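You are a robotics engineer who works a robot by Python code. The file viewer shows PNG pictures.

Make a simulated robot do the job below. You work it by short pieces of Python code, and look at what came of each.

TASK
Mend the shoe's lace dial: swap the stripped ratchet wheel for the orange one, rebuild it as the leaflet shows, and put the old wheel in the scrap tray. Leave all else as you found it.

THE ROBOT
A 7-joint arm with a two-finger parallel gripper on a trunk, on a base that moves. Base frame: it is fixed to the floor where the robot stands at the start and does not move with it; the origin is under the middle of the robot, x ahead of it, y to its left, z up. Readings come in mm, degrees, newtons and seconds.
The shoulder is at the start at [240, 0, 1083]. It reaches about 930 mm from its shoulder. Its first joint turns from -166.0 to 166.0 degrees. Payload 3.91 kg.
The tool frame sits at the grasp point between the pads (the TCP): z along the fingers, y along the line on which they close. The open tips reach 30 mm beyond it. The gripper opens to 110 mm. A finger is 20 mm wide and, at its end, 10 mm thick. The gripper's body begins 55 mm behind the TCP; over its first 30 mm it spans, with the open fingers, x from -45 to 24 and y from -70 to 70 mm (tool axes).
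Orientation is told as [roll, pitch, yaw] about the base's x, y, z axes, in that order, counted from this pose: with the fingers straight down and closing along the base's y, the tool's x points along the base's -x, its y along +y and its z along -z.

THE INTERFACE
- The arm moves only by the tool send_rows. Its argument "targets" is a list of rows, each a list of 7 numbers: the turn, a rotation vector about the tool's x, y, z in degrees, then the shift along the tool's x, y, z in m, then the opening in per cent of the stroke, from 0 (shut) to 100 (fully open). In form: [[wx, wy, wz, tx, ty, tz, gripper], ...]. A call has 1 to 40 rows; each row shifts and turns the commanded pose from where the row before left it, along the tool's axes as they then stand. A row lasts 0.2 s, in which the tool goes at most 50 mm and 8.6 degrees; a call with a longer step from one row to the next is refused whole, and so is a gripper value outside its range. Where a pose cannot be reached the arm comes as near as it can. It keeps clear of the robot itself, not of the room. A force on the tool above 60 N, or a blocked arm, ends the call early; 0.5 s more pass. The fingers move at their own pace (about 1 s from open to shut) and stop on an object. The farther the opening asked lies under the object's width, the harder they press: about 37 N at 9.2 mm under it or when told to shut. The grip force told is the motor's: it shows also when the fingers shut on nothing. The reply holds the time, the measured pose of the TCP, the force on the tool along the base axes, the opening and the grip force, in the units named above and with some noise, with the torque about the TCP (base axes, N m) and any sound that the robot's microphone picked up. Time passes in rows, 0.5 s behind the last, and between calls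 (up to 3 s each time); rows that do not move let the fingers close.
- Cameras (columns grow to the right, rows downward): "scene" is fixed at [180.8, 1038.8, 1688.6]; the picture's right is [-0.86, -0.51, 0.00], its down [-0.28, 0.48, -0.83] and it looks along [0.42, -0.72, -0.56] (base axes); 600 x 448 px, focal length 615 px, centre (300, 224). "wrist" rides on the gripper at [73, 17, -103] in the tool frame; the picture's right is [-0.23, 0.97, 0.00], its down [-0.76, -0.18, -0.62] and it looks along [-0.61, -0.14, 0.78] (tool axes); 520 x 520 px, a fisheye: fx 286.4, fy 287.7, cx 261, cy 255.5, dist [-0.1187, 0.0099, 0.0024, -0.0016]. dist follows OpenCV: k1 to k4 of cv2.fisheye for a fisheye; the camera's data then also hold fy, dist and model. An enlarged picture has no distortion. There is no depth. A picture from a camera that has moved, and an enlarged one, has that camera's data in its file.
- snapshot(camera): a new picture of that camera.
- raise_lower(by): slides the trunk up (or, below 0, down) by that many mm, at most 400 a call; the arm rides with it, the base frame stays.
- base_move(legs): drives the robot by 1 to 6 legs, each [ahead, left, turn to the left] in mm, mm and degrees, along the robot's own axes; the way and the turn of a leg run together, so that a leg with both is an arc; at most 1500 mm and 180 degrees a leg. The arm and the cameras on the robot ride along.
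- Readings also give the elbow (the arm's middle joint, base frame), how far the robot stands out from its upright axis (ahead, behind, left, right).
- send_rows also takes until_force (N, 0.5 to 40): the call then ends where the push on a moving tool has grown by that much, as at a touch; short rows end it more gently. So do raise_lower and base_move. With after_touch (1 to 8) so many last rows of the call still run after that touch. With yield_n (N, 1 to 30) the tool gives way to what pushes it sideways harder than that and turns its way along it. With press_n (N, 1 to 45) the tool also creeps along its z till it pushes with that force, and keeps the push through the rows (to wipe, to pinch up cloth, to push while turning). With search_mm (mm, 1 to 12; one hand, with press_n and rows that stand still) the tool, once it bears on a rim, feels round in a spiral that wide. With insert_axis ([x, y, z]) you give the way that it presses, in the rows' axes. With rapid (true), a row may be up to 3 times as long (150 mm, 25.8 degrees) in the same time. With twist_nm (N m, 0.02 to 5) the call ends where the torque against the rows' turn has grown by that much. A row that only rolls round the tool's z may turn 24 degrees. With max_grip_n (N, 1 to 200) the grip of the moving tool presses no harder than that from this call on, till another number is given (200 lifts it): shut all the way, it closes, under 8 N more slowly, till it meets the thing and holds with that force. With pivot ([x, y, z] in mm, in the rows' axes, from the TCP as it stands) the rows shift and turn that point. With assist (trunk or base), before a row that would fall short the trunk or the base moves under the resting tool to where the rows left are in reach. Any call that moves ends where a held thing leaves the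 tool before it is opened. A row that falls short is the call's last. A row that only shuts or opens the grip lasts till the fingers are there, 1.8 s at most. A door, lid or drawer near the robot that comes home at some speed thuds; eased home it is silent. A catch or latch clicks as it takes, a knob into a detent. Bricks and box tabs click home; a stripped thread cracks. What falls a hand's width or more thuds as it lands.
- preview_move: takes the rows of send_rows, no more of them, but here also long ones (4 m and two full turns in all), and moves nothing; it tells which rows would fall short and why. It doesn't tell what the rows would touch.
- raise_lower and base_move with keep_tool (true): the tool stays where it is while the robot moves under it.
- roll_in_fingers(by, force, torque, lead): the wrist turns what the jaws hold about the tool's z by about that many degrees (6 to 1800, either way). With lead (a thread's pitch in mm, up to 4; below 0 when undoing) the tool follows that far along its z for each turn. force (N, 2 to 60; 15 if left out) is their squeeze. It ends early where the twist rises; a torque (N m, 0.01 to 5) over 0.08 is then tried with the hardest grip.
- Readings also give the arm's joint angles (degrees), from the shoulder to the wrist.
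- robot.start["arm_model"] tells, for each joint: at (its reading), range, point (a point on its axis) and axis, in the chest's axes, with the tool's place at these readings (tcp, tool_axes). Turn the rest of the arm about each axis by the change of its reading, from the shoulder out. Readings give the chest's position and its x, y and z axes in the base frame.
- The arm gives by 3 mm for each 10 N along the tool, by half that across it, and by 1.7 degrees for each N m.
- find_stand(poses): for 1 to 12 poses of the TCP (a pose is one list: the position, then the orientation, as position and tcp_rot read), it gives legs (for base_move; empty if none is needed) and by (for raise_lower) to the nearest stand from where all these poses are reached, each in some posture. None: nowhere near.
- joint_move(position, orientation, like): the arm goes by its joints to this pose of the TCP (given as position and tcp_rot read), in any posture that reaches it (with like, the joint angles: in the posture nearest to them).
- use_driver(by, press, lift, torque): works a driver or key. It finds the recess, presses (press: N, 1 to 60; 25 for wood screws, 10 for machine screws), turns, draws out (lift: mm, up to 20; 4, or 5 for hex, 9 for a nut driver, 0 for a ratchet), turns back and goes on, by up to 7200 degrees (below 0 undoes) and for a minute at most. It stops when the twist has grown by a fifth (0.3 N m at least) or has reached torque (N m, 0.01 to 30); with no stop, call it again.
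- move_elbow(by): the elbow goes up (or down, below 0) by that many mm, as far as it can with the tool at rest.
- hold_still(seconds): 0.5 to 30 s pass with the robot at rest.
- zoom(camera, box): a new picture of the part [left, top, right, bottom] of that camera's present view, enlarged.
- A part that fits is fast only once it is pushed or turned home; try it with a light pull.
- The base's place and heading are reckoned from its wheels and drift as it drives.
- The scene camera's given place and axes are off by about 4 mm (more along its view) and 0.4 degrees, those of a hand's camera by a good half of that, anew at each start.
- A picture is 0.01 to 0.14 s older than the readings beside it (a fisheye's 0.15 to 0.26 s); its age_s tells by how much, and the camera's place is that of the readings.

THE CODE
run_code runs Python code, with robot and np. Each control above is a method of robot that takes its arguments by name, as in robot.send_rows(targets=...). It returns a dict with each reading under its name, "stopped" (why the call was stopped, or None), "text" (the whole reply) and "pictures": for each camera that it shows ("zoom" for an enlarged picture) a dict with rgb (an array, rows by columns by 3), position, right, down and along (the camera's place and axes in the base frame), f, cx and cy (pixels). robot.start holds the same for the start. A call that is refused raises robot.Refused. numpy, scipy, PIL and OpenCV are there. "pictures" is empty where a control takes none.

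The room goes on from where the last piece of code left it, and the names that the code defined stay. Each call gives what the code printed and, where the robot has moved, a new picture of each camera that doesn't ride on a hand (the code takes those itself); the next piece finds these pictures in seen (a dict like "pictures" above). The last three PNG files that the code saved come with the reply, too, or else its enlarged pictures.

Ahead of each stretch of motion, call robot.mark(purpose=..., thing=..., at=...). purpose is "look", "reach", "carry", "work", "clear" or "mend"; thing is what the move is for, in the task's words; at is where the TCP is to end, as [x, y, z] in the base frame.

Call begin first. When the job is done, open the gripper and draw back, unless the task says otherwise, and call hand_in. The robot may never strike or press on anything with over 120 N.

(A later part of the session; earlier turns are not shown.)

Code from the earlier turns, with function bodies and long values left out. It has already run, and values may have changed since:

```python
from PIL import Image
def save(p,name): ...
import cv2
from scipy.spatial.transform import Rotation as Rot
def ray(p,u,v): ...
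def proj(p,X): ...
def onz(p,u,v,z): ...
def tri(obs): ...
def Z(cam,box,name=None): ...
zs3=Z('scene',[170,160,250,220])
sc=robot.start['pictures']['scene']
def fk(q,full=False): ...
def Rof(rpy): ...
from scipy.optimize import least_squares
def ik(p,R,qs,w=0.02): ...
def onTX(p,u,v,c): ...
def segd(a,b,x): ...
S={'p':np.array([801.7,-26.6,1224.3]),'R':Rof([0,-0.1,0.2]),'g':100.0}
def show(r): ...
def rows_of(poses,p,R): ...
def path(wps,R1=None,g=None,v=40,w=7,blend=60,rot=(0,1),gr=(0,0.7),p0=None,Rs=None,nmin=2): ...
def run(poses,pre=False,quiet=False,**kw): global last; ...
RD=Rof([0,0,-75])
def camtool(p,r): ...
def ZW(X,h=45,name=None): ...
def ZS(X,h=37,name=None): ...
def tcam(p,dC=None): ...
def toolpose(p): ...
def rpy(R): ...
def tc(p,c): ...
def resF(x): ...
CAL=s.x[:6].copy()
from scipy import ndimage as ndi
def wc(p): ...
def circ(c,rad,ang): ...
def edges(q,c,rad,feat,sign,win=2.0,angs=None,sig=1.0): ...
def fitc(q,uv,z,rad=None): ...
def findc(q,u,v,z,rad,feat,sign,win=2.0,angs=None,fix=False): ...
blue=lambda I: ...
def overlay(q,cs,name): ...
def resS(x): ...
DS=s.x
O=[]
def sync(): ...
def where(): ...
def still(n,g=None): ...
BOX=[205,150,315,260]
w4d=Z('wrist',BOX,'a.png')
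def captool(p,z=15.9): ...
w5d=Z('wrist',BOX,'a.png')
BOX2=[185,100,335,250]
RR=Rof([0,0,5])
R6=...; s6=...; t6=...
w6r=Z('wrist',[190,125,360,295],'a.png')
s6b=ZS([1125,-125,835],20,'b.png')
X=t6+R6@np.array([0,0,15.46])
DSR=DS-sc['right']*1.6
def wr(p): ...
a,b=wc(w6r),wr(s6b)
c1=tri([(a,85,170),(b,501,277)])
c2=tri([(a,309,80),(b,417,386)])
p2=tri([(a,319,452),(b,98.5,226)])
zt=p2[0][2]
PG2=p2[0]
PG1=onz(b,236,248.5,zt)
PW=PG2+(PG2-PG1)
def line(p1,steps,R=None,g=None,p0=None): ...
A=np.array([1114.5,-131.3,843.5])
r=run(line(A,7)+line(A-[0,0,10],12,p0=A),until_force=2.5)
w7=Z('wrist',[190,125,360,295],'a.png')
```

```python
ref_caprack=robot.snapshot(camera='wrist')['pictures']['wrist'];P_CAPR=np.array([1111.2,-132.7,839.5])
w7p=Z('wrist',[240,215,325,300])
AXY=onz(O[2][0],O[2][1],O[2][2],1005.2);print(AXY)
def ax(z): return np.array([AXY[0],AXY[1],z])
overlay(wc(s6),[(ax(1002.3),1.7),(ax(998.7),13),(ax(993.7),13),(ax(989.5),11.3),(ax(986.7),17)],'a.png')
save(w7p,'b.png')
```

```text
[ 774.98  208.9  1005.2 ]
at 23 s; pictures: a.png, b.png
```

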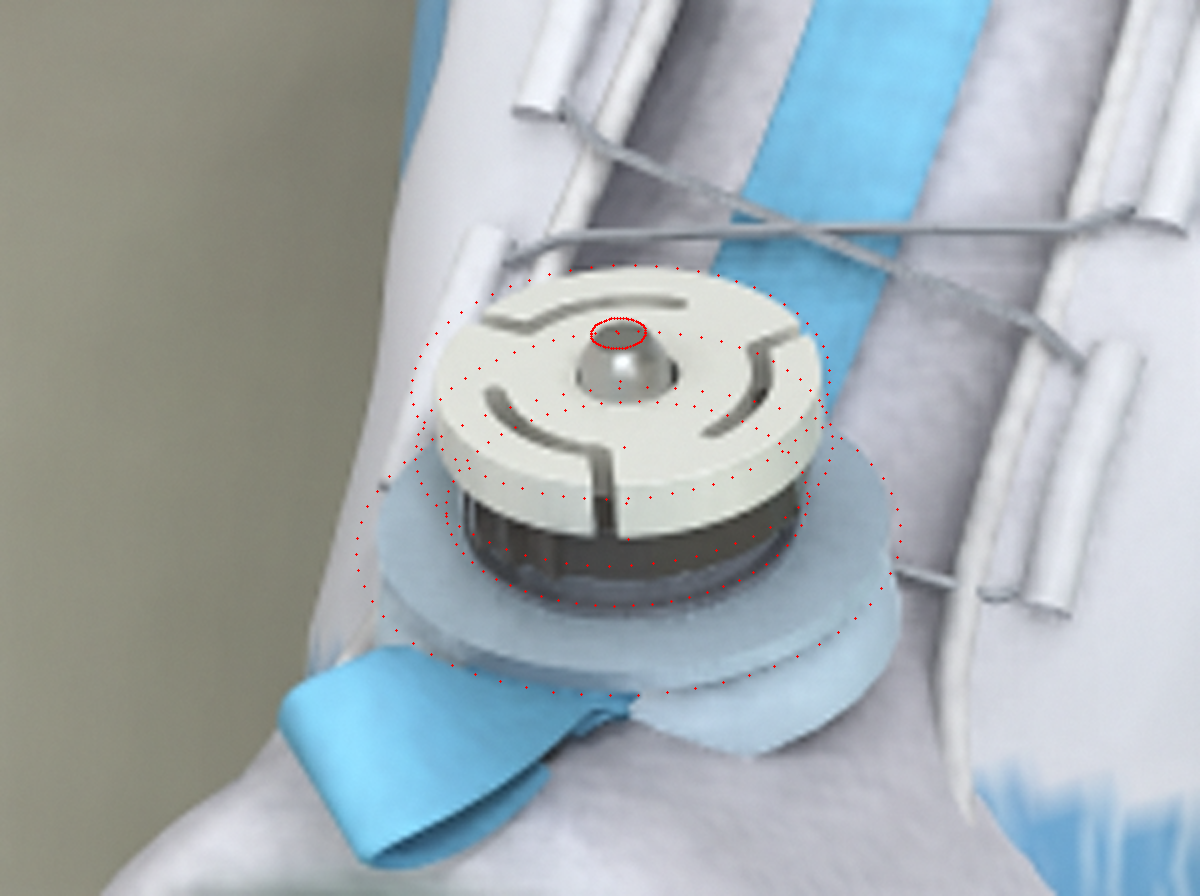

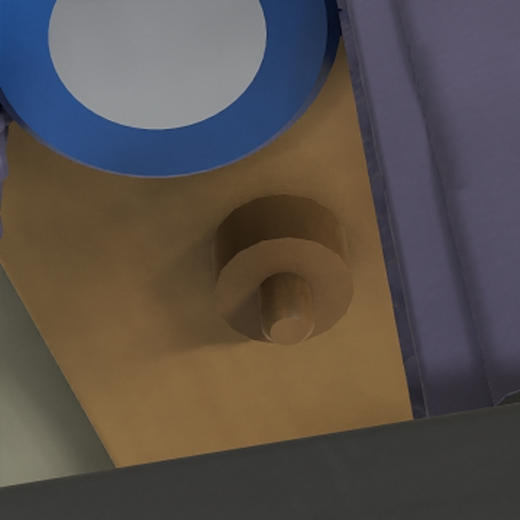

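```python
S['p']=P_CAPR.copy();S['R']=RR.copy()
robot.mark(purpose='clear',thing='lace dial cap',at=[1111,-133,840])
S['g']=38
r=run(still(4,38),quiet=True);print(r['opening'])
w8=Z('wrist',BOX);print(captool(w8));ref_caprack_open=robot.snapshot(camera='wrist')['pictures']['wrist']
robot.mark(purpose='reach',thing='white pawl disc',at=[775,208.7,1025])
pp=path([[1111,-133,990],[930,50,1115],[775,208.7,1115],[775,208.7,1043]],RD,blend=90,rot=(0.15,0.85))
r=run(pp+[pp[-1]]*2);t9,R9=where()
w9=Z('wrist',BOX,'a.png');s9=ZS([774.6,209.5,1005],19,'b.png');ZS([1150,-120,825],25,'c.png');w9e=Z('wrist',BOX2)
```

```text
42.0
(array([1110.74, -132.11,  823.46]), array([ 0.14,  0.04, 15.3 ]), 0.0003477087488974462)
{'stopped': None, 't': 29.2, 'position': [775.5, 209.0, 1045.0], 'tcp_rot': [0.1, 0.1, -75.1], 'ft_force': [0.6, 0.1, 0.0], 'moment': [-0.01, 0.0, -0.02], 'opening': 42.0, 'finger_force': 0.1, 'joint angles': [34.2, 107.5, -63.4, 137.3, -58.9, 93.7, 3.7]}
  extra {'mean force': [0.09, -0.53, -0.41], "joints allow a turn about the tool's z of": [170.0, -180.0]}
tool [ 776.8   211.17 1042.  ] [  0.11   0.36 -75.16]
at 29 s; pictures: scene, a.png, b.png, c.png
```

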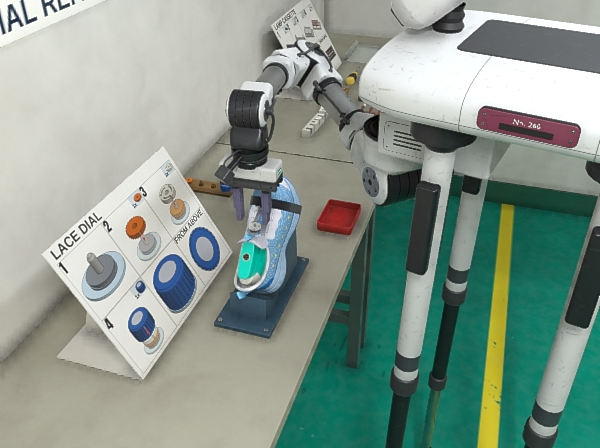

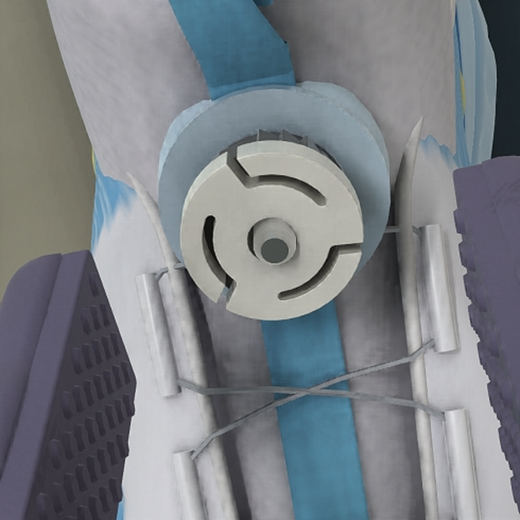

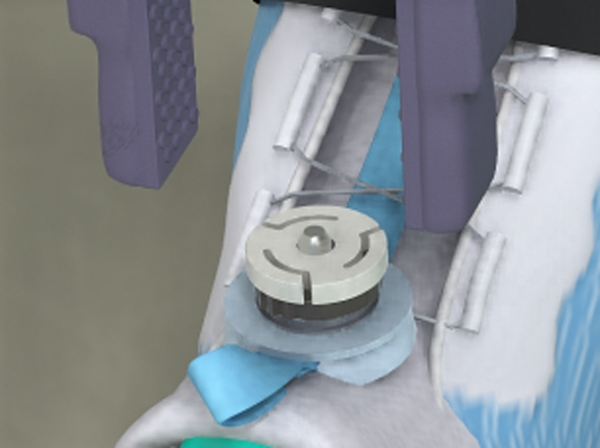

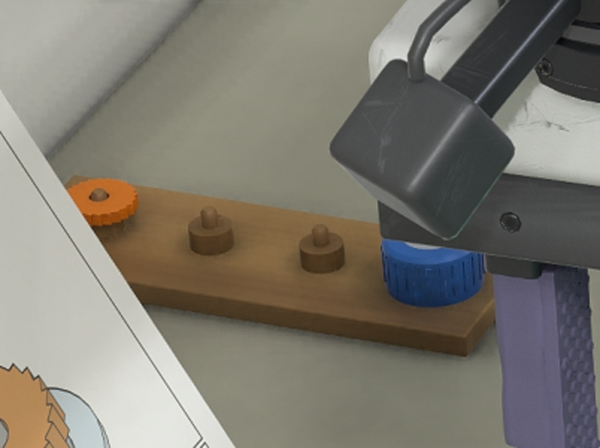

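```python
lum=lambda I:I.mean(2)
yel=lambda I:(I[...,1]-I[...,2])/(I.sum(2)+30)
q=wc(s9);print('scene disc',findc(q,317,244,999.1,12,lum,-1,win=1.5,angs=np.radians(np.r_[-90:-10:4,10:60:4,60:220:6])))
def intool(p,u,v,zt,rad,feat,sign,win=1.5,angs=None,scale=True):
    # circle of known radius, lying square to the tool's z, in the tool frame
    q=tc(p,CAL);c,r_,e=findc(q,u,v,zt,rad,feat,sign,win,angs)
    if scale: c=q['position']+(c-q['position'])*rad/r_
    return c,r_,e
d9=intool(w9,273,236,43.5,12,yel,-1);print(d9)
print('hole',intool(w9,272,241,d9[0][2],3.2,lum,0,win=0.8,scale=False))
print('post top',intool(w9,274,250,d9[0][2]-3.1,1.6,lum,1,win=0.6,scale=False))
overlay(tc(w9,CAL),[(d9[0],12),(d9[0],3.2),(d9[0]+[0,0,4],12),(d9[0]+[0,0,11],16)],'a.png')
def tipsS(p,t,R,o,name,f=wc):
    q=f(p);im=cv2.resize(np.ascontiguousarray(q['rgb'].astype(np.uint8)),None,fx=2,fy=2,interpolation=cv2.INTER_CUBIC)
    for u,v in proj(q,[t+R@np.array([sx*9.8,sy*(o/2+1),30]) for sx in (1,-1) for sy in (1,-1)]): cv2.circle(im,(int(2*u+1),int(2*v+1)),2,(255,0,0),-1)
    Image.fromarray(im).save(name)
DISC=findc(q,317,244,999.1,12,lum,-1,win=1.5,angs=np.radians(np.r_[-90:-10:4,10:60:4,60:220:6]))[0]
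te=DISC-R9@d9[0];print(te);tipsS(s9,te,R9,42,'b.png')
```

```text
scene disc (array([774.32, 208.94, 999.1 ]), np.float64(12.292501081809244), 0.1443886316400489)
(array([-0.03, -1.69, 42.18]), np.float64(12.107499222955195), 0.05481503534763643)
hole (array([-0.07, -1.66, 42.18]), np.float64(3.235706921108833), 0.03363131503544747)
post top (array([-0.03, -1.34, 39.08]), np.float64(1.7717173749414954), 0.01750243374810978)
[ 775.94  209.12 1041.28]
at 29 s; pictures: a.png, b.png
```

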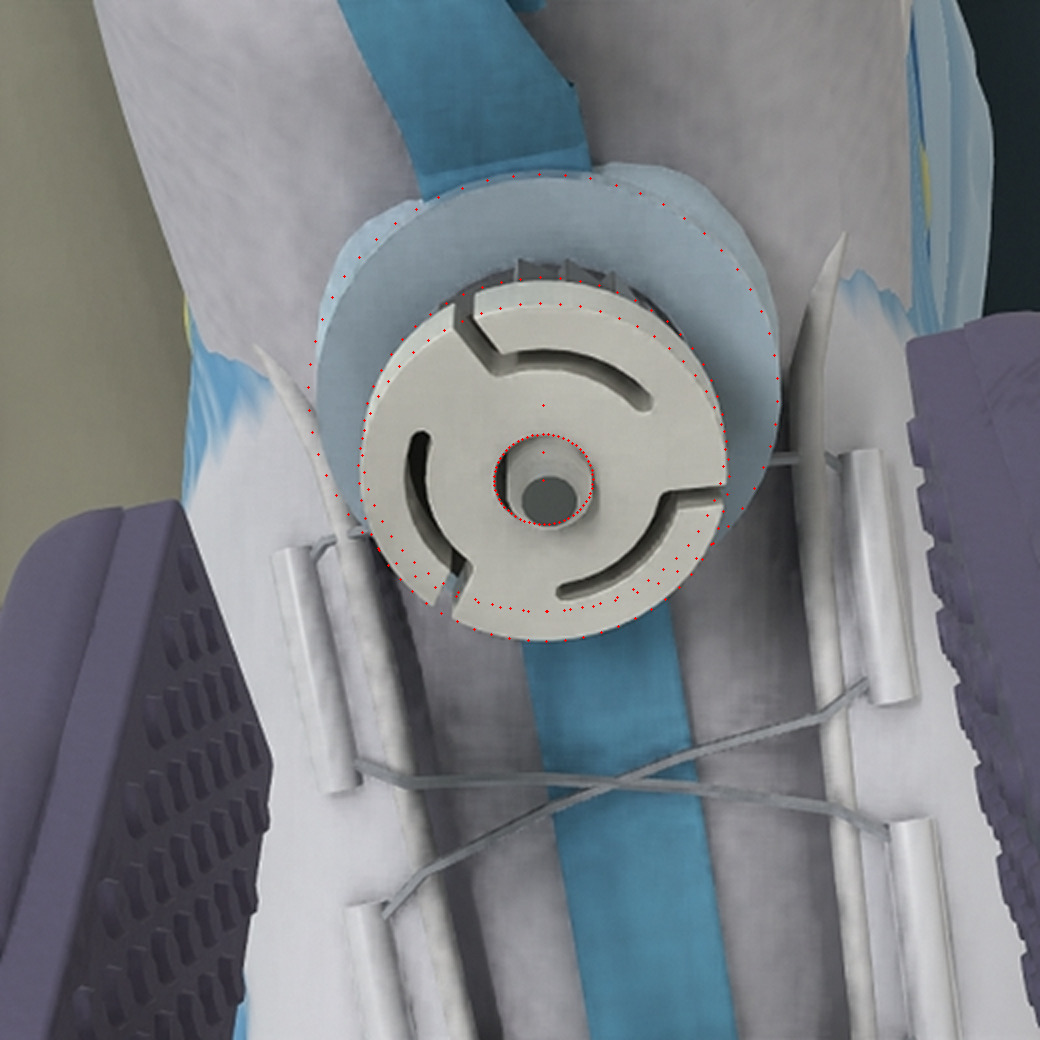

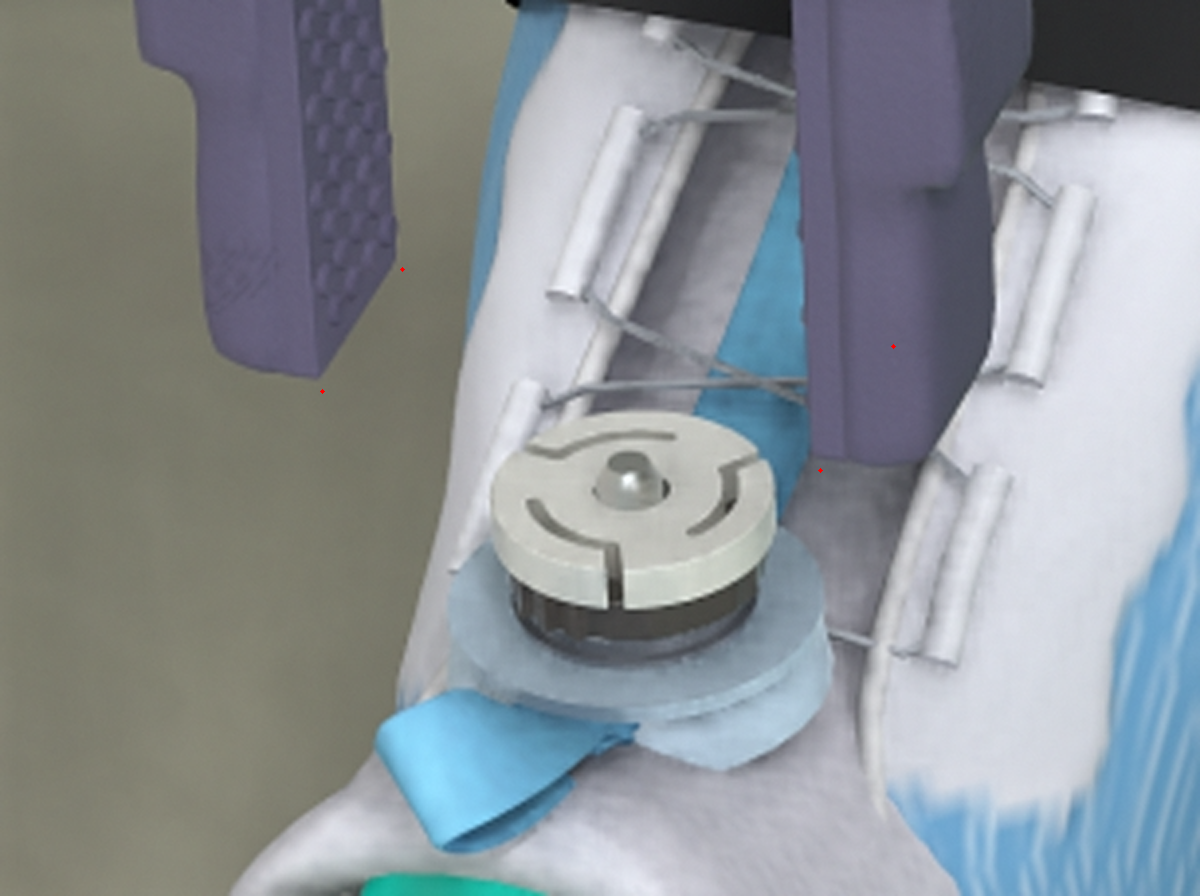

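```python
RDISC=12.13
def rel(d): return S['p']+S['R']@np.array(d,float)
pp=path([rel([-0.8,-1.55,18.5])],v=8,g=29)
r=run(pp+[pp[-1]]*2);t10,R10=where()
w10=Z('wrist',BOX,'a.png');s10=ZS([774.6,209.5,1005],19,'b.png')
def disctool(p,guess):
    u,v=proj(tc(p,CAL),guess)[0];return intool(p,u,v,guess[2],RDISC,yel,-1,win=2)
d10=disctool(w10,[0,0,25.3]);print(d10)
overlay(tc(w10,CAL),[(d10[0],RDISC),(d10[0],3.25)],'a.png')
te=DISC-R10@d10[0];print(te);tipsS(s10,te,R10,r['opening'],'b.png')
```

```text
{'stopped': None, 't': 30.5, 'position': [776.9, 208.4, 1025.8], 'tcp_rot': [0.1, 0.1, -75.1], 'ft_force': [0.1, 0.5, 0.9], 'moment': [-0.03, -0.01, -0.01], 'opening': 31.9, 'finger_force': 0.0, 'joint angles': [34.2, 106.5, -66.1, 139.0, -61.4, 92.1, 4.2]}
  extra {'mean force': [0.33, -0.12, -0.12], "joints allow a turn about the tool's z of": [170.0, -180.0]}
tool [ 775.93  209.93 1025.51] [  0.19   0.26 -75.19]
(array([ 3.69, -0.35, 19.01]), np.float64(12.745158880307459), 0.3406937703770252)
[ 775.56  205.36 1018.09]
at 31 s; pictures: scene, a.png, b.png
```

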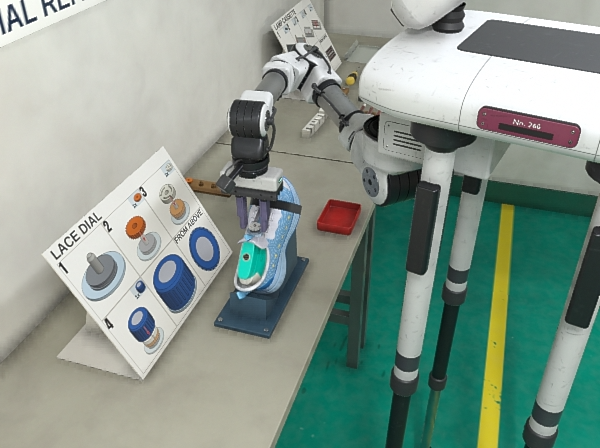

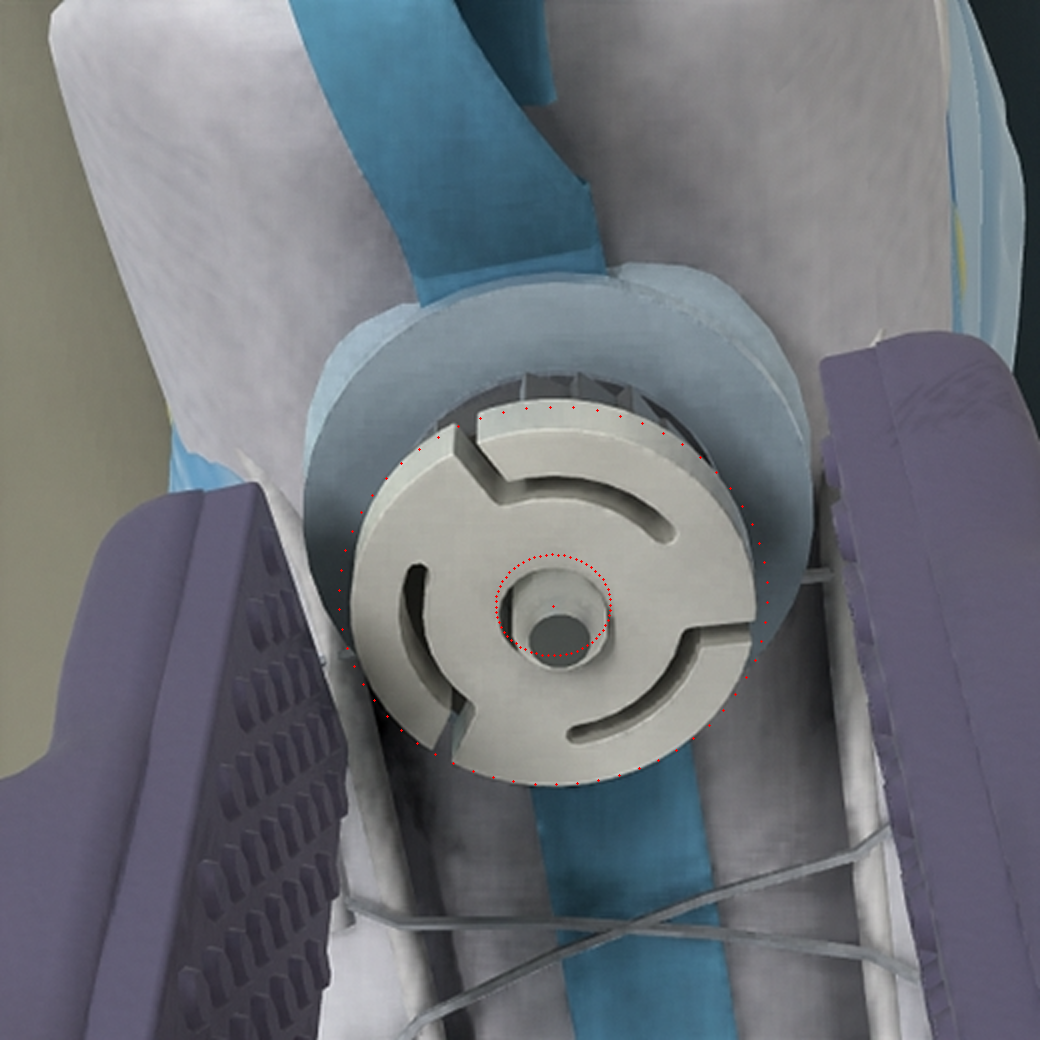

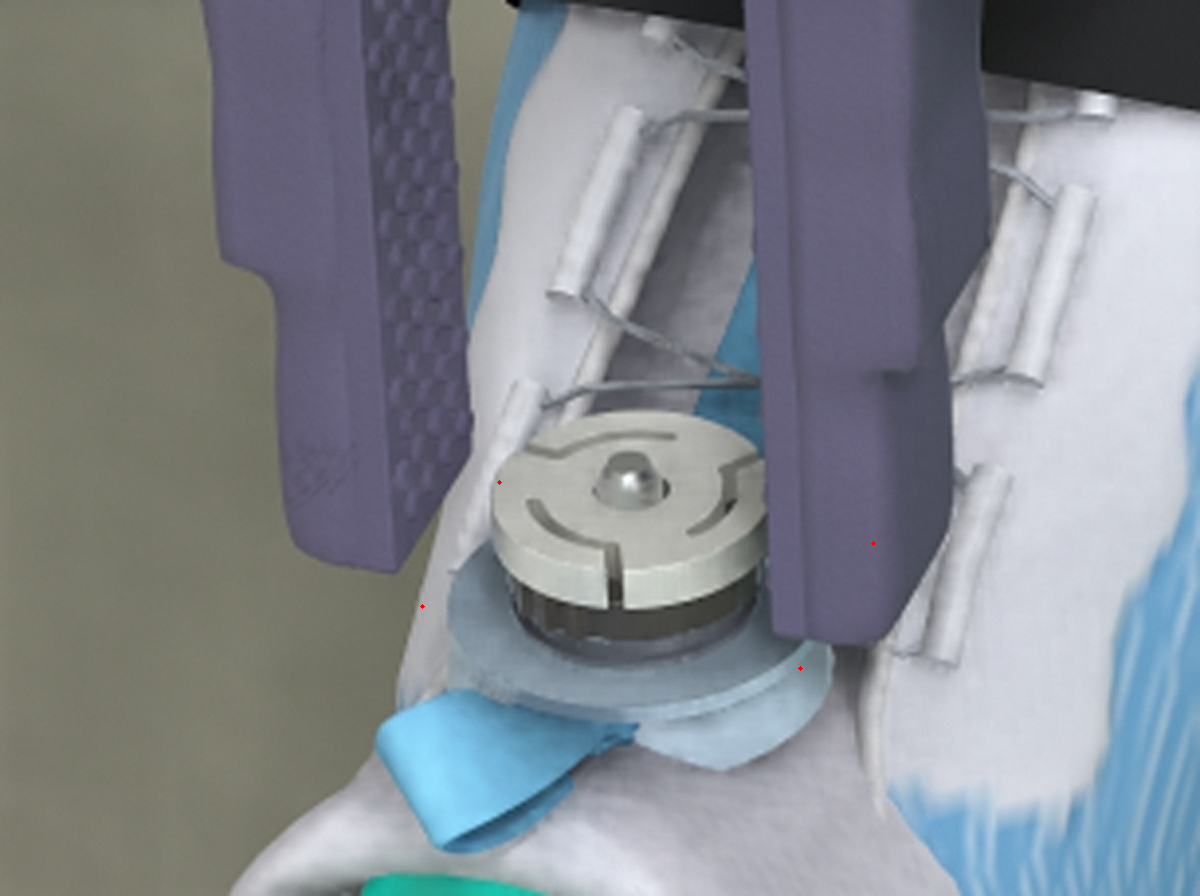

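```python
def fitmodel(q,c0,arcs,wins=(1.2,0.6,0.4),fixz=False,name=None):
    c=np.array(c0,float)
    for win in wins:
        data=[]
        for dz,rad,ang,feat,sign in arcs:
            uv=edges(q,c+[0,0,dz],rad,feat,sign,min(win,rad*0.5),np.radians(ang))
            if len(uv): data.append((dz,rad,np.array([ray(q,u,v)[1] for u,v in uv])))
        o=q['position']
        def res(x):
            z=c0[2] if fixz else x[2]
            return np.concatenate([np.linalg.norm((o+D*((z+dz-o[2])/D[:,2])[:,None])[:,:2]-x[:2],axis=1)-rad for dz,rad,D in data])
        s=least_squares(res,c,loss='cauchy',f_scale=0.08);c=s.x.copy()
        if fixz: c[2]=c0[2]
    if name: overlay(q,[(c+[0,0,a[0]],a[1]) for a in arcs],name)
    return c,round(float(np.median(np.abs(s.fun))),3)
DISCM=[(0,RDISC,np.r_[105:280:3],yel,-1),(4,RDISC,np.r_[-55:80:3],lum,-1)]
d9=fitmodel(tc(w9,CAL),[-0.85,-1.87,43.8],DISCM);print(d9)
d10=fitmodel(tc(w10,CAL),[-1,-1.2,26],DISCM,name='a.png');print(d10)
def posttop(p,guess):
    u,v=proj(tc(p,CAL),guess)[0];return intool(p,u,v,guess[2],1.75,lum,1,win=0.7,scale=False)
print(posttop(w10,d10[0]+[0,0.3,-3.1]))
te=DISC-R10@d10[0];print(te);tipsS(s10,te,R10,31.9,'b.png')
```

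```text
(array([-1.33, -1.99, 44.62]), 0.02)
(array([-0.59, -1.3 , 25.35]), 0.031)
(array([-0.49, -0.9 , 22.25]), np.float64(1.7964264275060537), 0.01399147735000772)
[ 775.38  209.71 1024.45]
at 31 s; pictures: a.png, b.png
```

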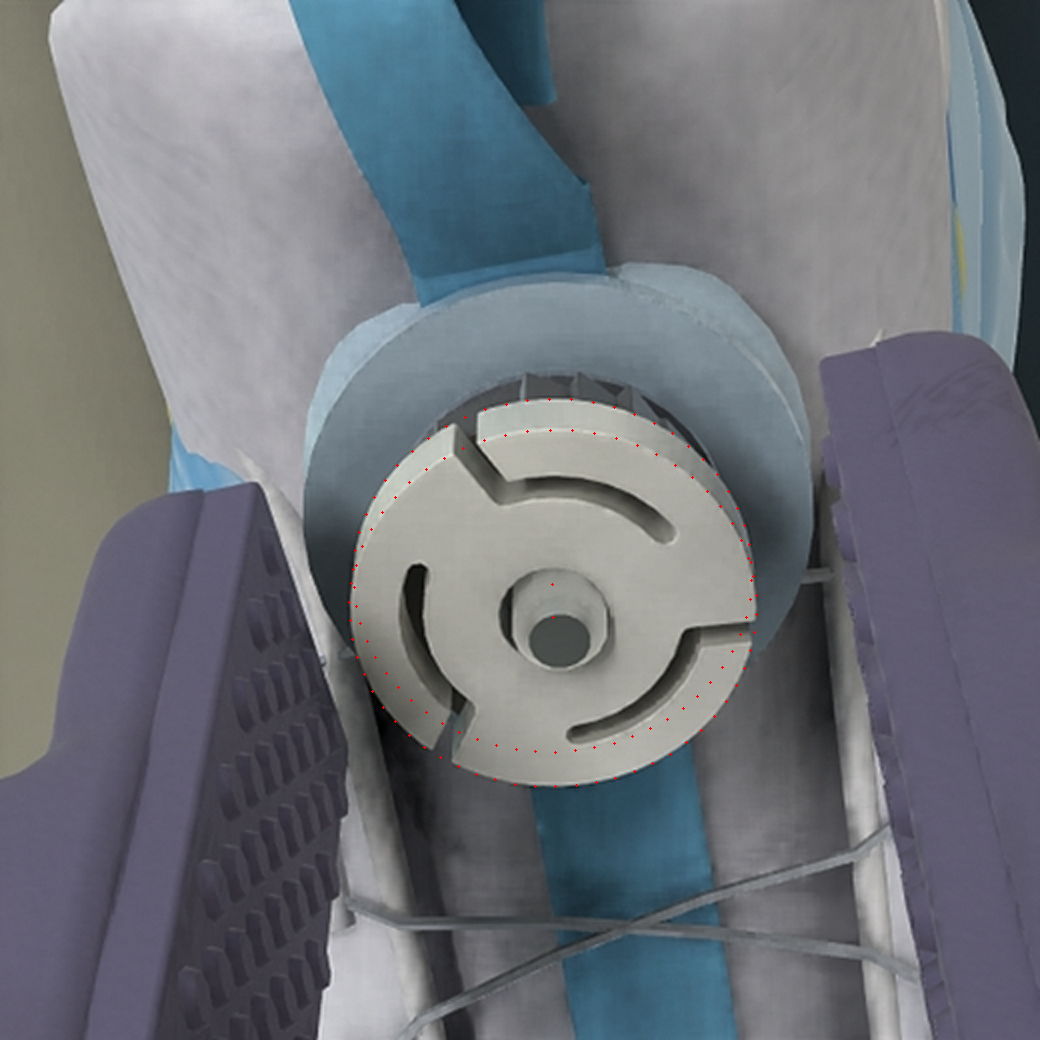

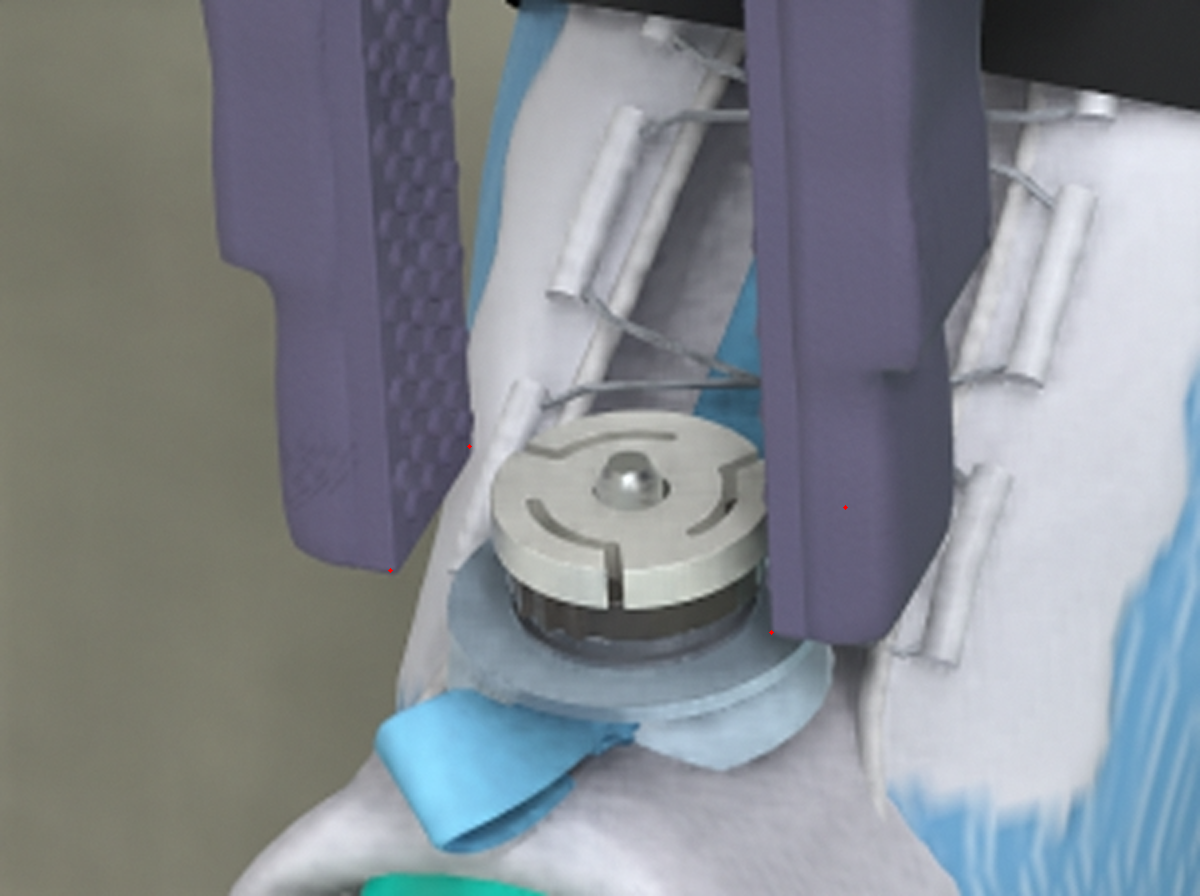

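```python
tgt=rel([-0.4,-0.9,0])
r=run([(tgt,S['R'],26)]+[(tgt,S['R'],0)]*4,max_grip_n=14);t11,R11=where()
w11=Z('wrist',BOX,'a.png');s11=ZS([774.6,209.5,1005],19,'b.png');w11e=Z('wrist',BOX2)
d11=fitmodel(tc(w11,CAL),[0,0,25.4],DISCM,name='a.png');print(d11,posttop(w11,d11[0]+[0,0,-3.1]));P_DISC=S['p'].copy();print(P_DISC)
```

```text
{'stopped': None, 't': 32.8, 'position': [775.0, 207.3, 1026.0], 'tcp_rot': [0.2, 0.2, -75.1], 'ft_force': [0.5, -0.6, 0.6], 'moment': [0.0, 0.01, 0.01], 'opening': 22.4, 'finger_force': 11.2, 'joint angles': [34.3, 106.5, -66.0, 139.3, -61.4, 92.0, 4.4]}
  extra {'mean force': [0.49, 0.23, 0.02], "joints allow a turn about the tool's z of": [170.0, -180.0]}
tool [ 774.05  207.78 1023.97] [  0.1    0.32 -75.2 ]
(array([-0.77, -0.12, 25.57]), 0.033) (array([-0.21,  0.33, 22.47]), np.float64(1.8012290211748216), 0.02077841849777029)
[ 772.94  206.91 1024.5 ]
at 33 s; pictures: scene, b.png, a.png
```

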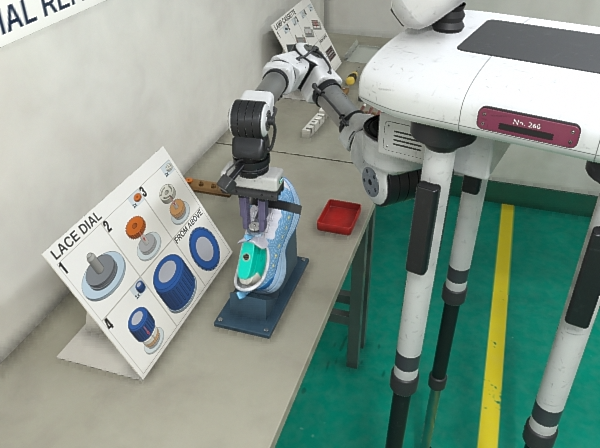

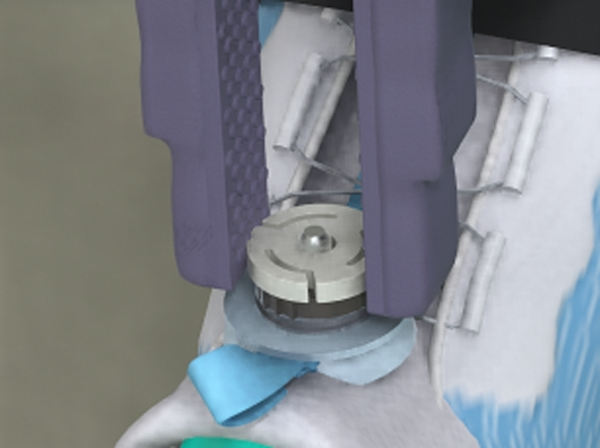

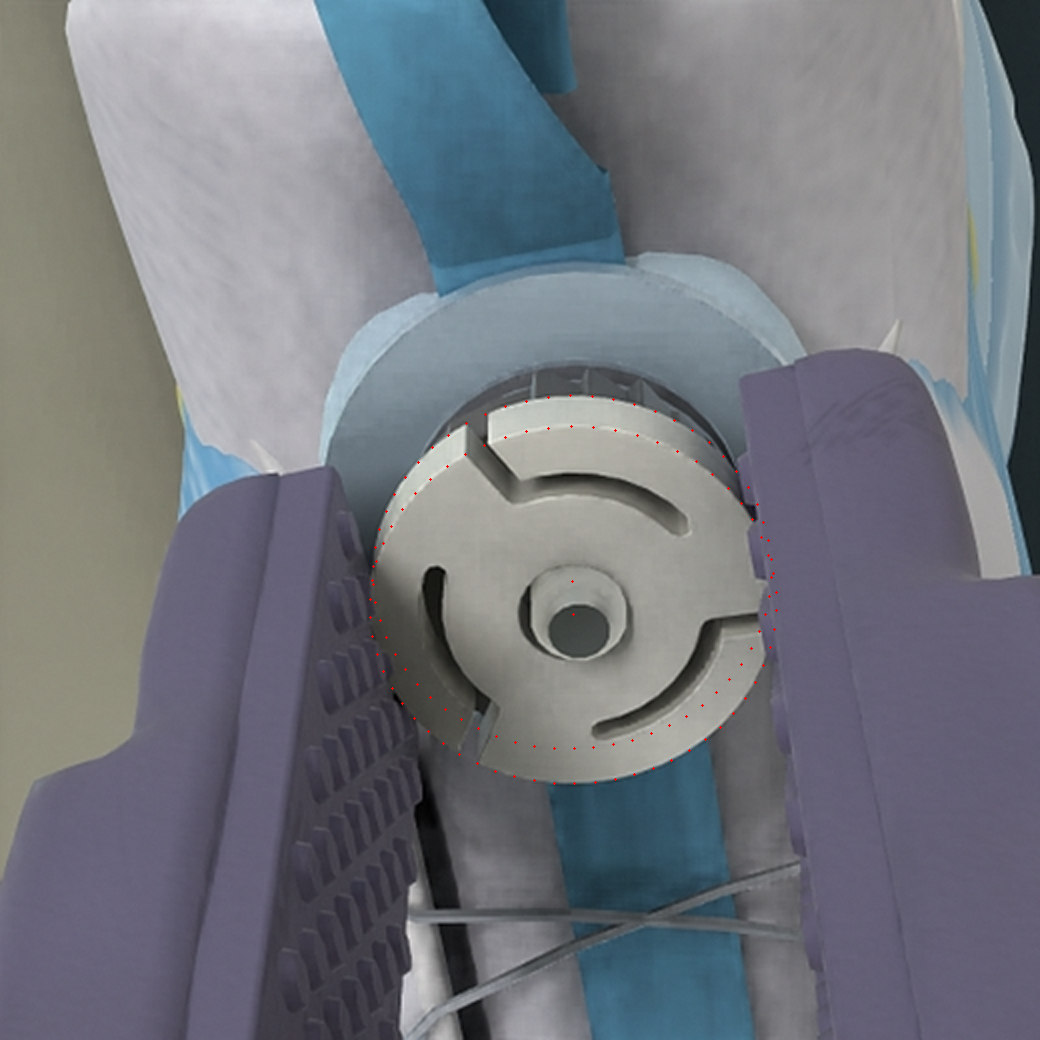

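```python
S['p']=np.array([774.3,208.8,1024.5])
robot.mark(purpose='carry',thing='white pawl disc',at=[1149,-124,844])
r=run(path([S['p']+[0.8,0,14]],v=4),until_force=12);t12,R12=where()
w12=Z('wrist',BOX,'a.png');s12=ZS([774.6,209.5,1005],19,'b.png');w12e=Z('wrist',BOX2)
d12=fitmodel(tc(w12,CAL),d11[0],DISCM,name='a.png');print(d12)
```

```text
{'stopped': None, 't': 34.1, 'position': [775.8, 206.8, 1040.5], 'tcp_rot': [0.2, 0.5, -75.1], 'ft_force': [-0.6, -0.4, -0.2], 'moment': [-0.01, 0.01, -0.02], 'opening': 22.4, 'finger_force': 10.6, 'joint angles': [34.6, 107.1, -63.9, 137.9, -59.4, 93.3, 3.6]}
  extra {"joints allow a turn about the tool's z of": [170.0, -180.0]}
tool [ 776.65  208.36 1038.66] [  0.11   0.48 -75.3 ]
(array([-0.8 , -0.1 , 25.62]), 0.036)
at 34 s; pictures: scene, b.png, a.png
```

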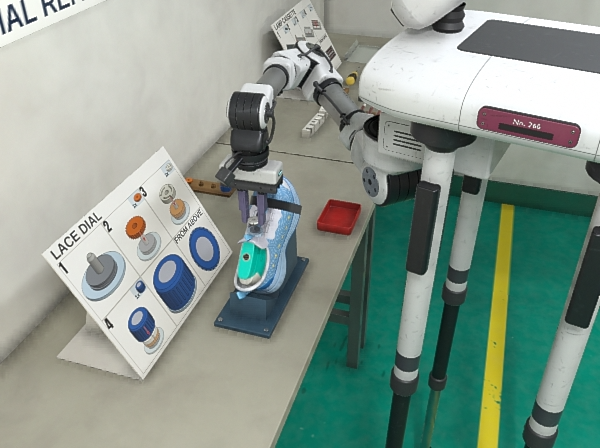

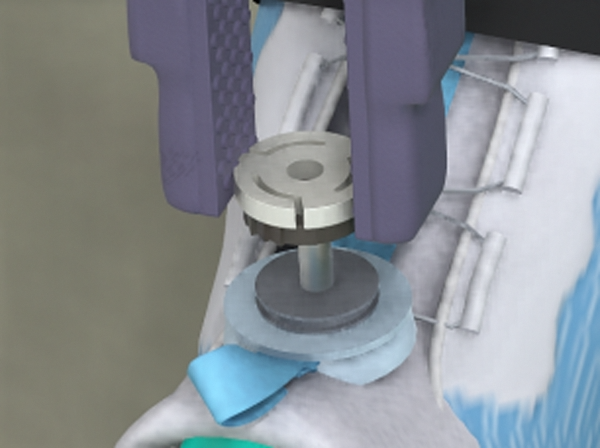

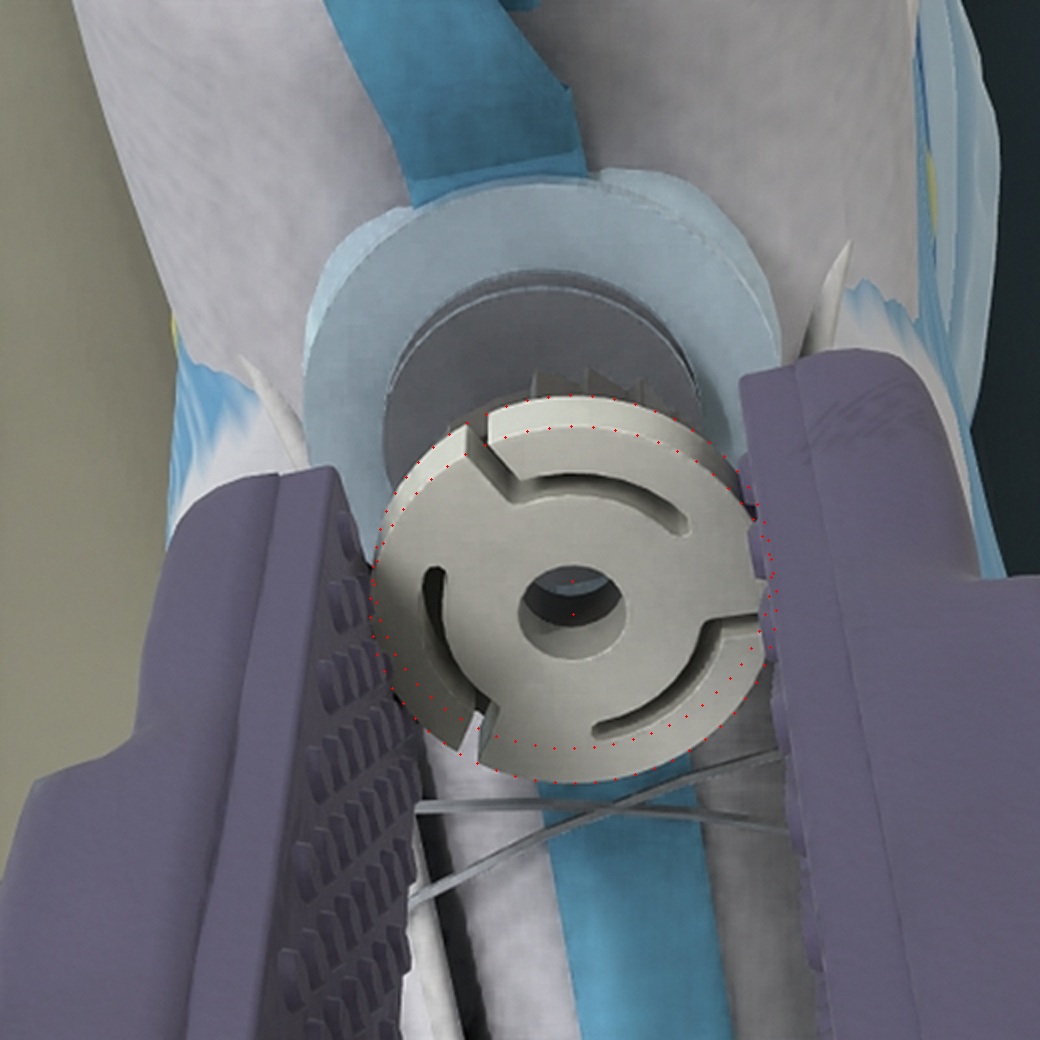

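```python
q=wc(s12)
sp=findc(q,317,285,991.1,10.5,lum,1,win=1.0,angs=np.radians(np.r_[-20:45:3,200:260:3]));print('spool scene',sp)
fl=findc(q,318,300,988,16,blue,-1,win=1.0,angs=np.radians(np.r_[-10:45:3,210:260:3]));print('flange scene',fl)
overlay(q,[(sp[0],sp[1]),(fl[0],fl[1])],'b.png')
qq=tc(w12,CAL);u,v=proj(qq,[0,-1.3,47.7])[0]
spw=findc(qq,u,v,47.7,10.5,lum,1,win=0.8,angs=np.radians(np.r_[-85:-50:2,70:95:2]));print(spw)
overlay(qq,[(spw[0],spw[1])],'a.png')
w12z=Z('wrist',[230,165,300,235],'c.png')
```

```text
spool scene (array([775.  , 208.52, 991.1 ]), np.float64(10.51811456635989), 0.033671336713197775)
flange scene (array([774.62, 208.99, 988.  ]), np.float64(15.990523995614764), 0.03415987939628806)
(array([-0.26, -1.59, 47.7 ]), np.float64(10.893604011836299), 0.0312031261995509)
at 34 s; pictures: b.png, a.png, c.png
```

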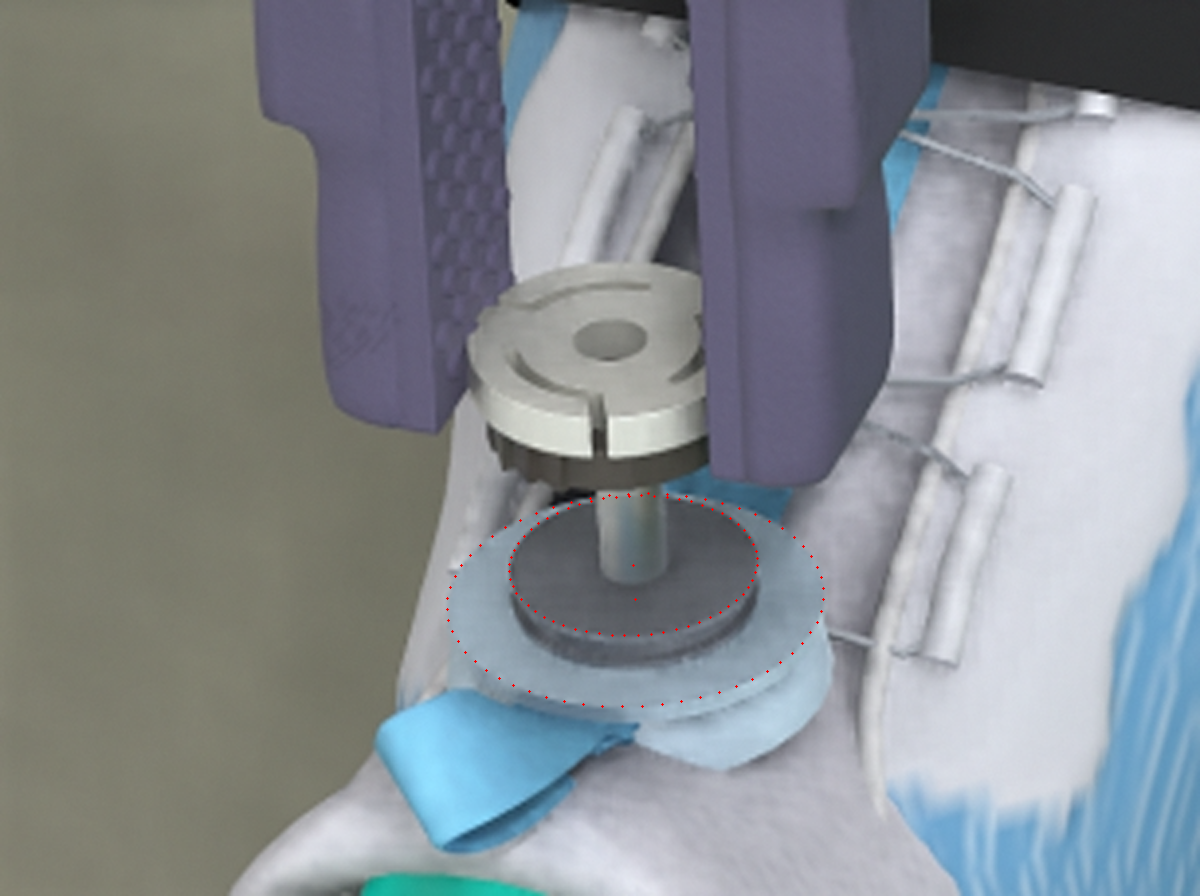

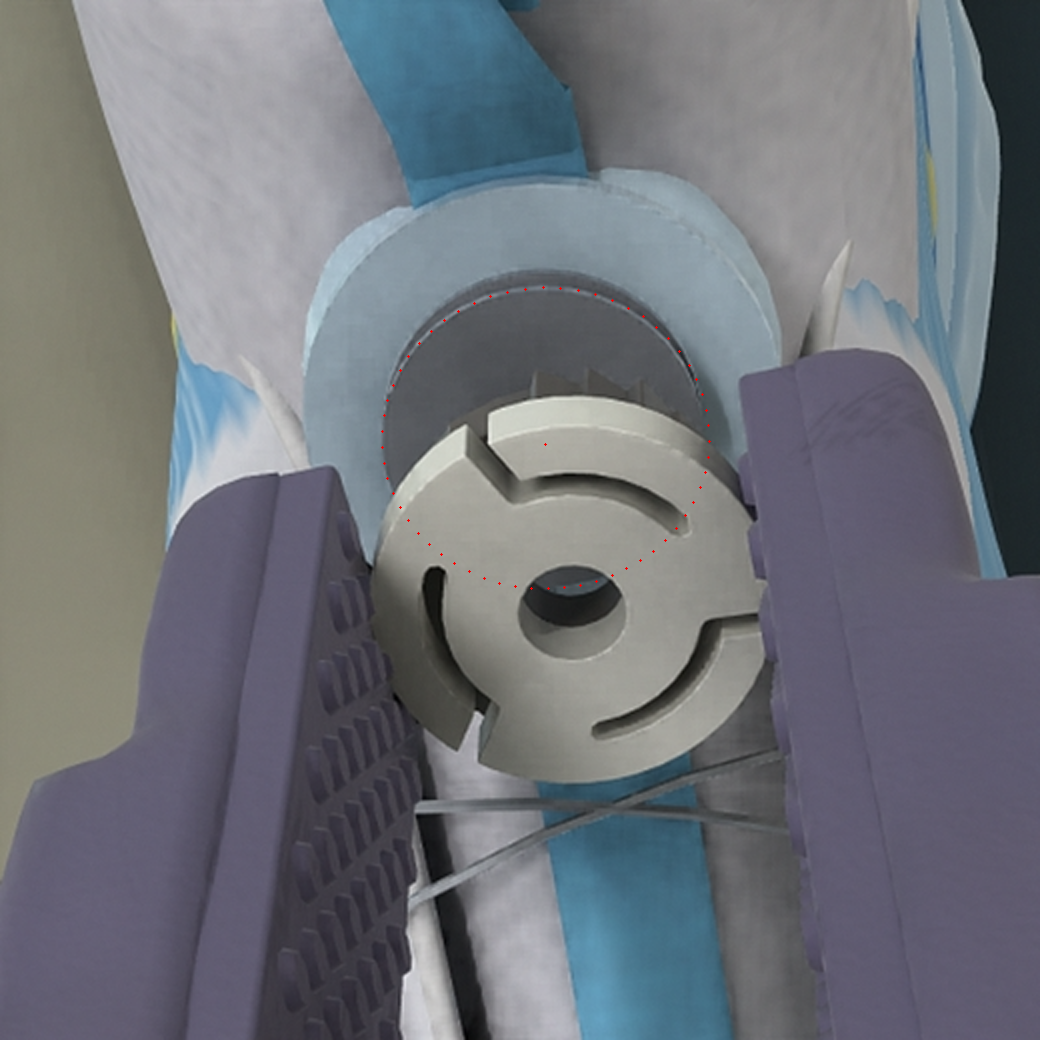

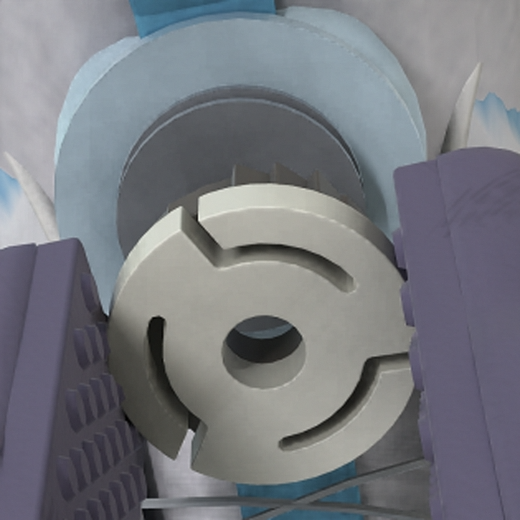

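```python
def gray(p):
    g=np.log(p['rgb'].astype(np.float32).mean(2)+15);return (ndi.gaussian_filter(g,0.8)-ndi.gaussian_filter(g,6)).astype(np.float32)
def match(qa,ga,Xa,qb,gb,Xb,h=11,srch=18):
    ub=proj(qb,Xb)[0];u0=np.round(ub).astype(int)
    if u0.min()<h+srch+1 or u0[0]>gb.shape[1]-h-srch-2 or u0[1]>gb.shape[0]-h-srch-2: return None
    off=np.array([[0,0,0],[2,0,0],[0,2,0]],float)
    A=cv2.getAffineTransform((proj(qb,Xb+off)-ub+h).astype(np.float32),proj(qa,Xa+off).astype(np.float32))
    T=cv2.warpAffine(ga,A,(2*h+1,2*h+1),flags=cv2.INTER_CUBIC|cv2.WARP_INVERSE_MAP)
    W=gb[u0[1]-h-srch:u0[1]+h+srch+1,u0[0]-h-srch:u0[0]+h+srch+1]
    M=cv2.matchTemplate(W,T,cv2.TM_CCOEFF_NORMED);j,i=np.unravel_index(M.argmax(),M.shape)
    if min(i,j)<1 or max(i,j)>2*srch-1 or M[j,i]<0.85: return None
    di=0.5*(M[j,i-1]-M[j,i+1])/(M[j,i-1]-2*M[j,i]+M[j,i+1]);dj=0.5*(M[j-1,i]-M[j+1,i])/(M[j-1,i]-2*M[j,i]+M[j+1,i])
    return u0+np.array([i+di-srch,j+dj-srch])
O9=d9[0]+np.array([0.1,0.4,-3.1]);O10=d10[0]+np.array([0.1,0.4,-3.1])   # post top in tool
q9=tc(w9,CAL);g9=gray(w9);q10=tc(w10,CAL);g10=gray(w10)
mask=np.zeros((520,520),np.uint8);cv2.fillPoly(mask,[np.array([[45,15],[450,15],[448,200],[500,505],[135,505],[138,370],[95,240],[85,170]])],255);cv2.circle(mask,(272,226),112,0,-1)
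fe=cv2.goodFeaturesToTrack(g9,150,0.004,8,mask=mask,blockSize=7)[:,0]
FM=[]
for u,v in fe:
    X=onz(q9,u,v,O9[2]+17);m=match(q9,g9,X,q10,g10,X-O9+O10,srch=10)
    if m is None: continue
    a=dict(q9);a['position']=q9['position']-O9;b=dict(q10);b['position']=q10['position']-O10
    Y,e=tri([(a,u,v),(b,*m)])
    if e[0]<0.08 and 5<Y[2]<45: FM.append(onz(a,u,v,Y[2]))
FM=np.array(FM);print(len(fe),len(FM));print(FM.round(1).tolist())
def locate(p,guess,ref=None):
    qa,ga,Oa,F=(q9,g9,O9,FM) if ref is None else ref
    q=tc(p,CAL);g=gray(p);c=np.array(guess,float)
    for srch in (20,4):
        D=[(Y,match(qa,ga,Y+Oa,q,g,Y+c,srch=srch)) for Y in F];D=[d for d in D if d[1] is not None]
        Ys=np.array([d[0] for d in D]);U=np.array([d[1] for d in D])
        s=least_squares(lambda x:(proj(q,Ys+x)-U).ravel(),c,loss='soft_l1',f_scale=0.5)
        s=least_squares(lambda x:np.r_[(proj(q,Rot.from_rotvec(np.radians(x[3:])).apply(Ys)+x[:3])-U).ravel(),x[3:]*1.0],np.r_[s.x,0,0,0],loss='cauchy',f_scale=0.5);c=s.x[:3]
    return c,len(D),round(float(np.median(np.abs(s.fun))),2),s.x[3:]
for n,p,g in [('w10',w10,O10),('w11',w11,[-0.2,0.3,22.5]),('w12',w12,[-0.3,-1.5,36.5]),('w4 cap',w4d,[0,0,19]),('w5 cap',w5d,[0,1,31])]:
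    print(n,locate(p,g))
```

```text
150 35
[[-11.0, 15.1, 22.6], [-13.2, 15.4, 22.9], [-27.4, 4.8, 10.9], [14.5, 6.5, 18.2], [-30.2, 13.8, 13.6], [19.9, 6.0, 18.2], [-28.7, 14.4, 14.4], [-34.2, 13.4, 10.6], [-36.6, 13.5, 11.2], [-29.3, 4.9, 10.7], [14.1, -5.0, 18.6], [-9.5, 16.1, 29.5], [-28.1, 3.3, 11.0], [-26.6, 14.2, 31.2], [-27.7, -18.6, 16.0], [-4.7, 15.9, 16.6], [16.1, 5.9, 17.6], [-7.7, 15.6, 18.9], [-29.2, 10.7, 13.1], [14.5, -6.5, 18.9], [14.3, 5.2, 17.4], [11.6, -10.4, 24.1], [16.9, -1.0, 16.8], [-29.8, 12.3, 13.2], [-10.6, 13.8, 14.2], [7.5, -13.9, 17.2], [25.5, -5.4, 10.8], [-26.7, 3.8, 13.2], [-33.7, 4.3, 9.9], [-27.3, 8.3, 12.4], [-35.9, 12.0, 10.5], [13.3, -9.0, 14.9], [12.5, -10.3, 14.0], [-6.1, 15.8, 27.7], [9.1, 13.5, 22.9]]
w10 (array([-0.51, -0.96, 22.27]), 35, 0.12, array([-0.21,  0.03, -0.05]))
w11 (array([-0.18,  0.35, 22.68]), 15, 0.18, array([ 0.08, -0.49, -0.09]))
w12 (array([ 0.47, -1.76, 36.03]), 12, 0.2, array([-0.56, -0.02, -0.06]))
w4 cap (array([-0.2 , -0.  , 19.04]), 16, 0.31, array([ 0.06,  0.1 , -0.03]))
w5 cap (array([-0.98,  1.95, 33.71]), 14, 0.21, array([ 0.53, -0.03,  0.24]))
at 34 s; pictures: none, as the robot has not moved
```

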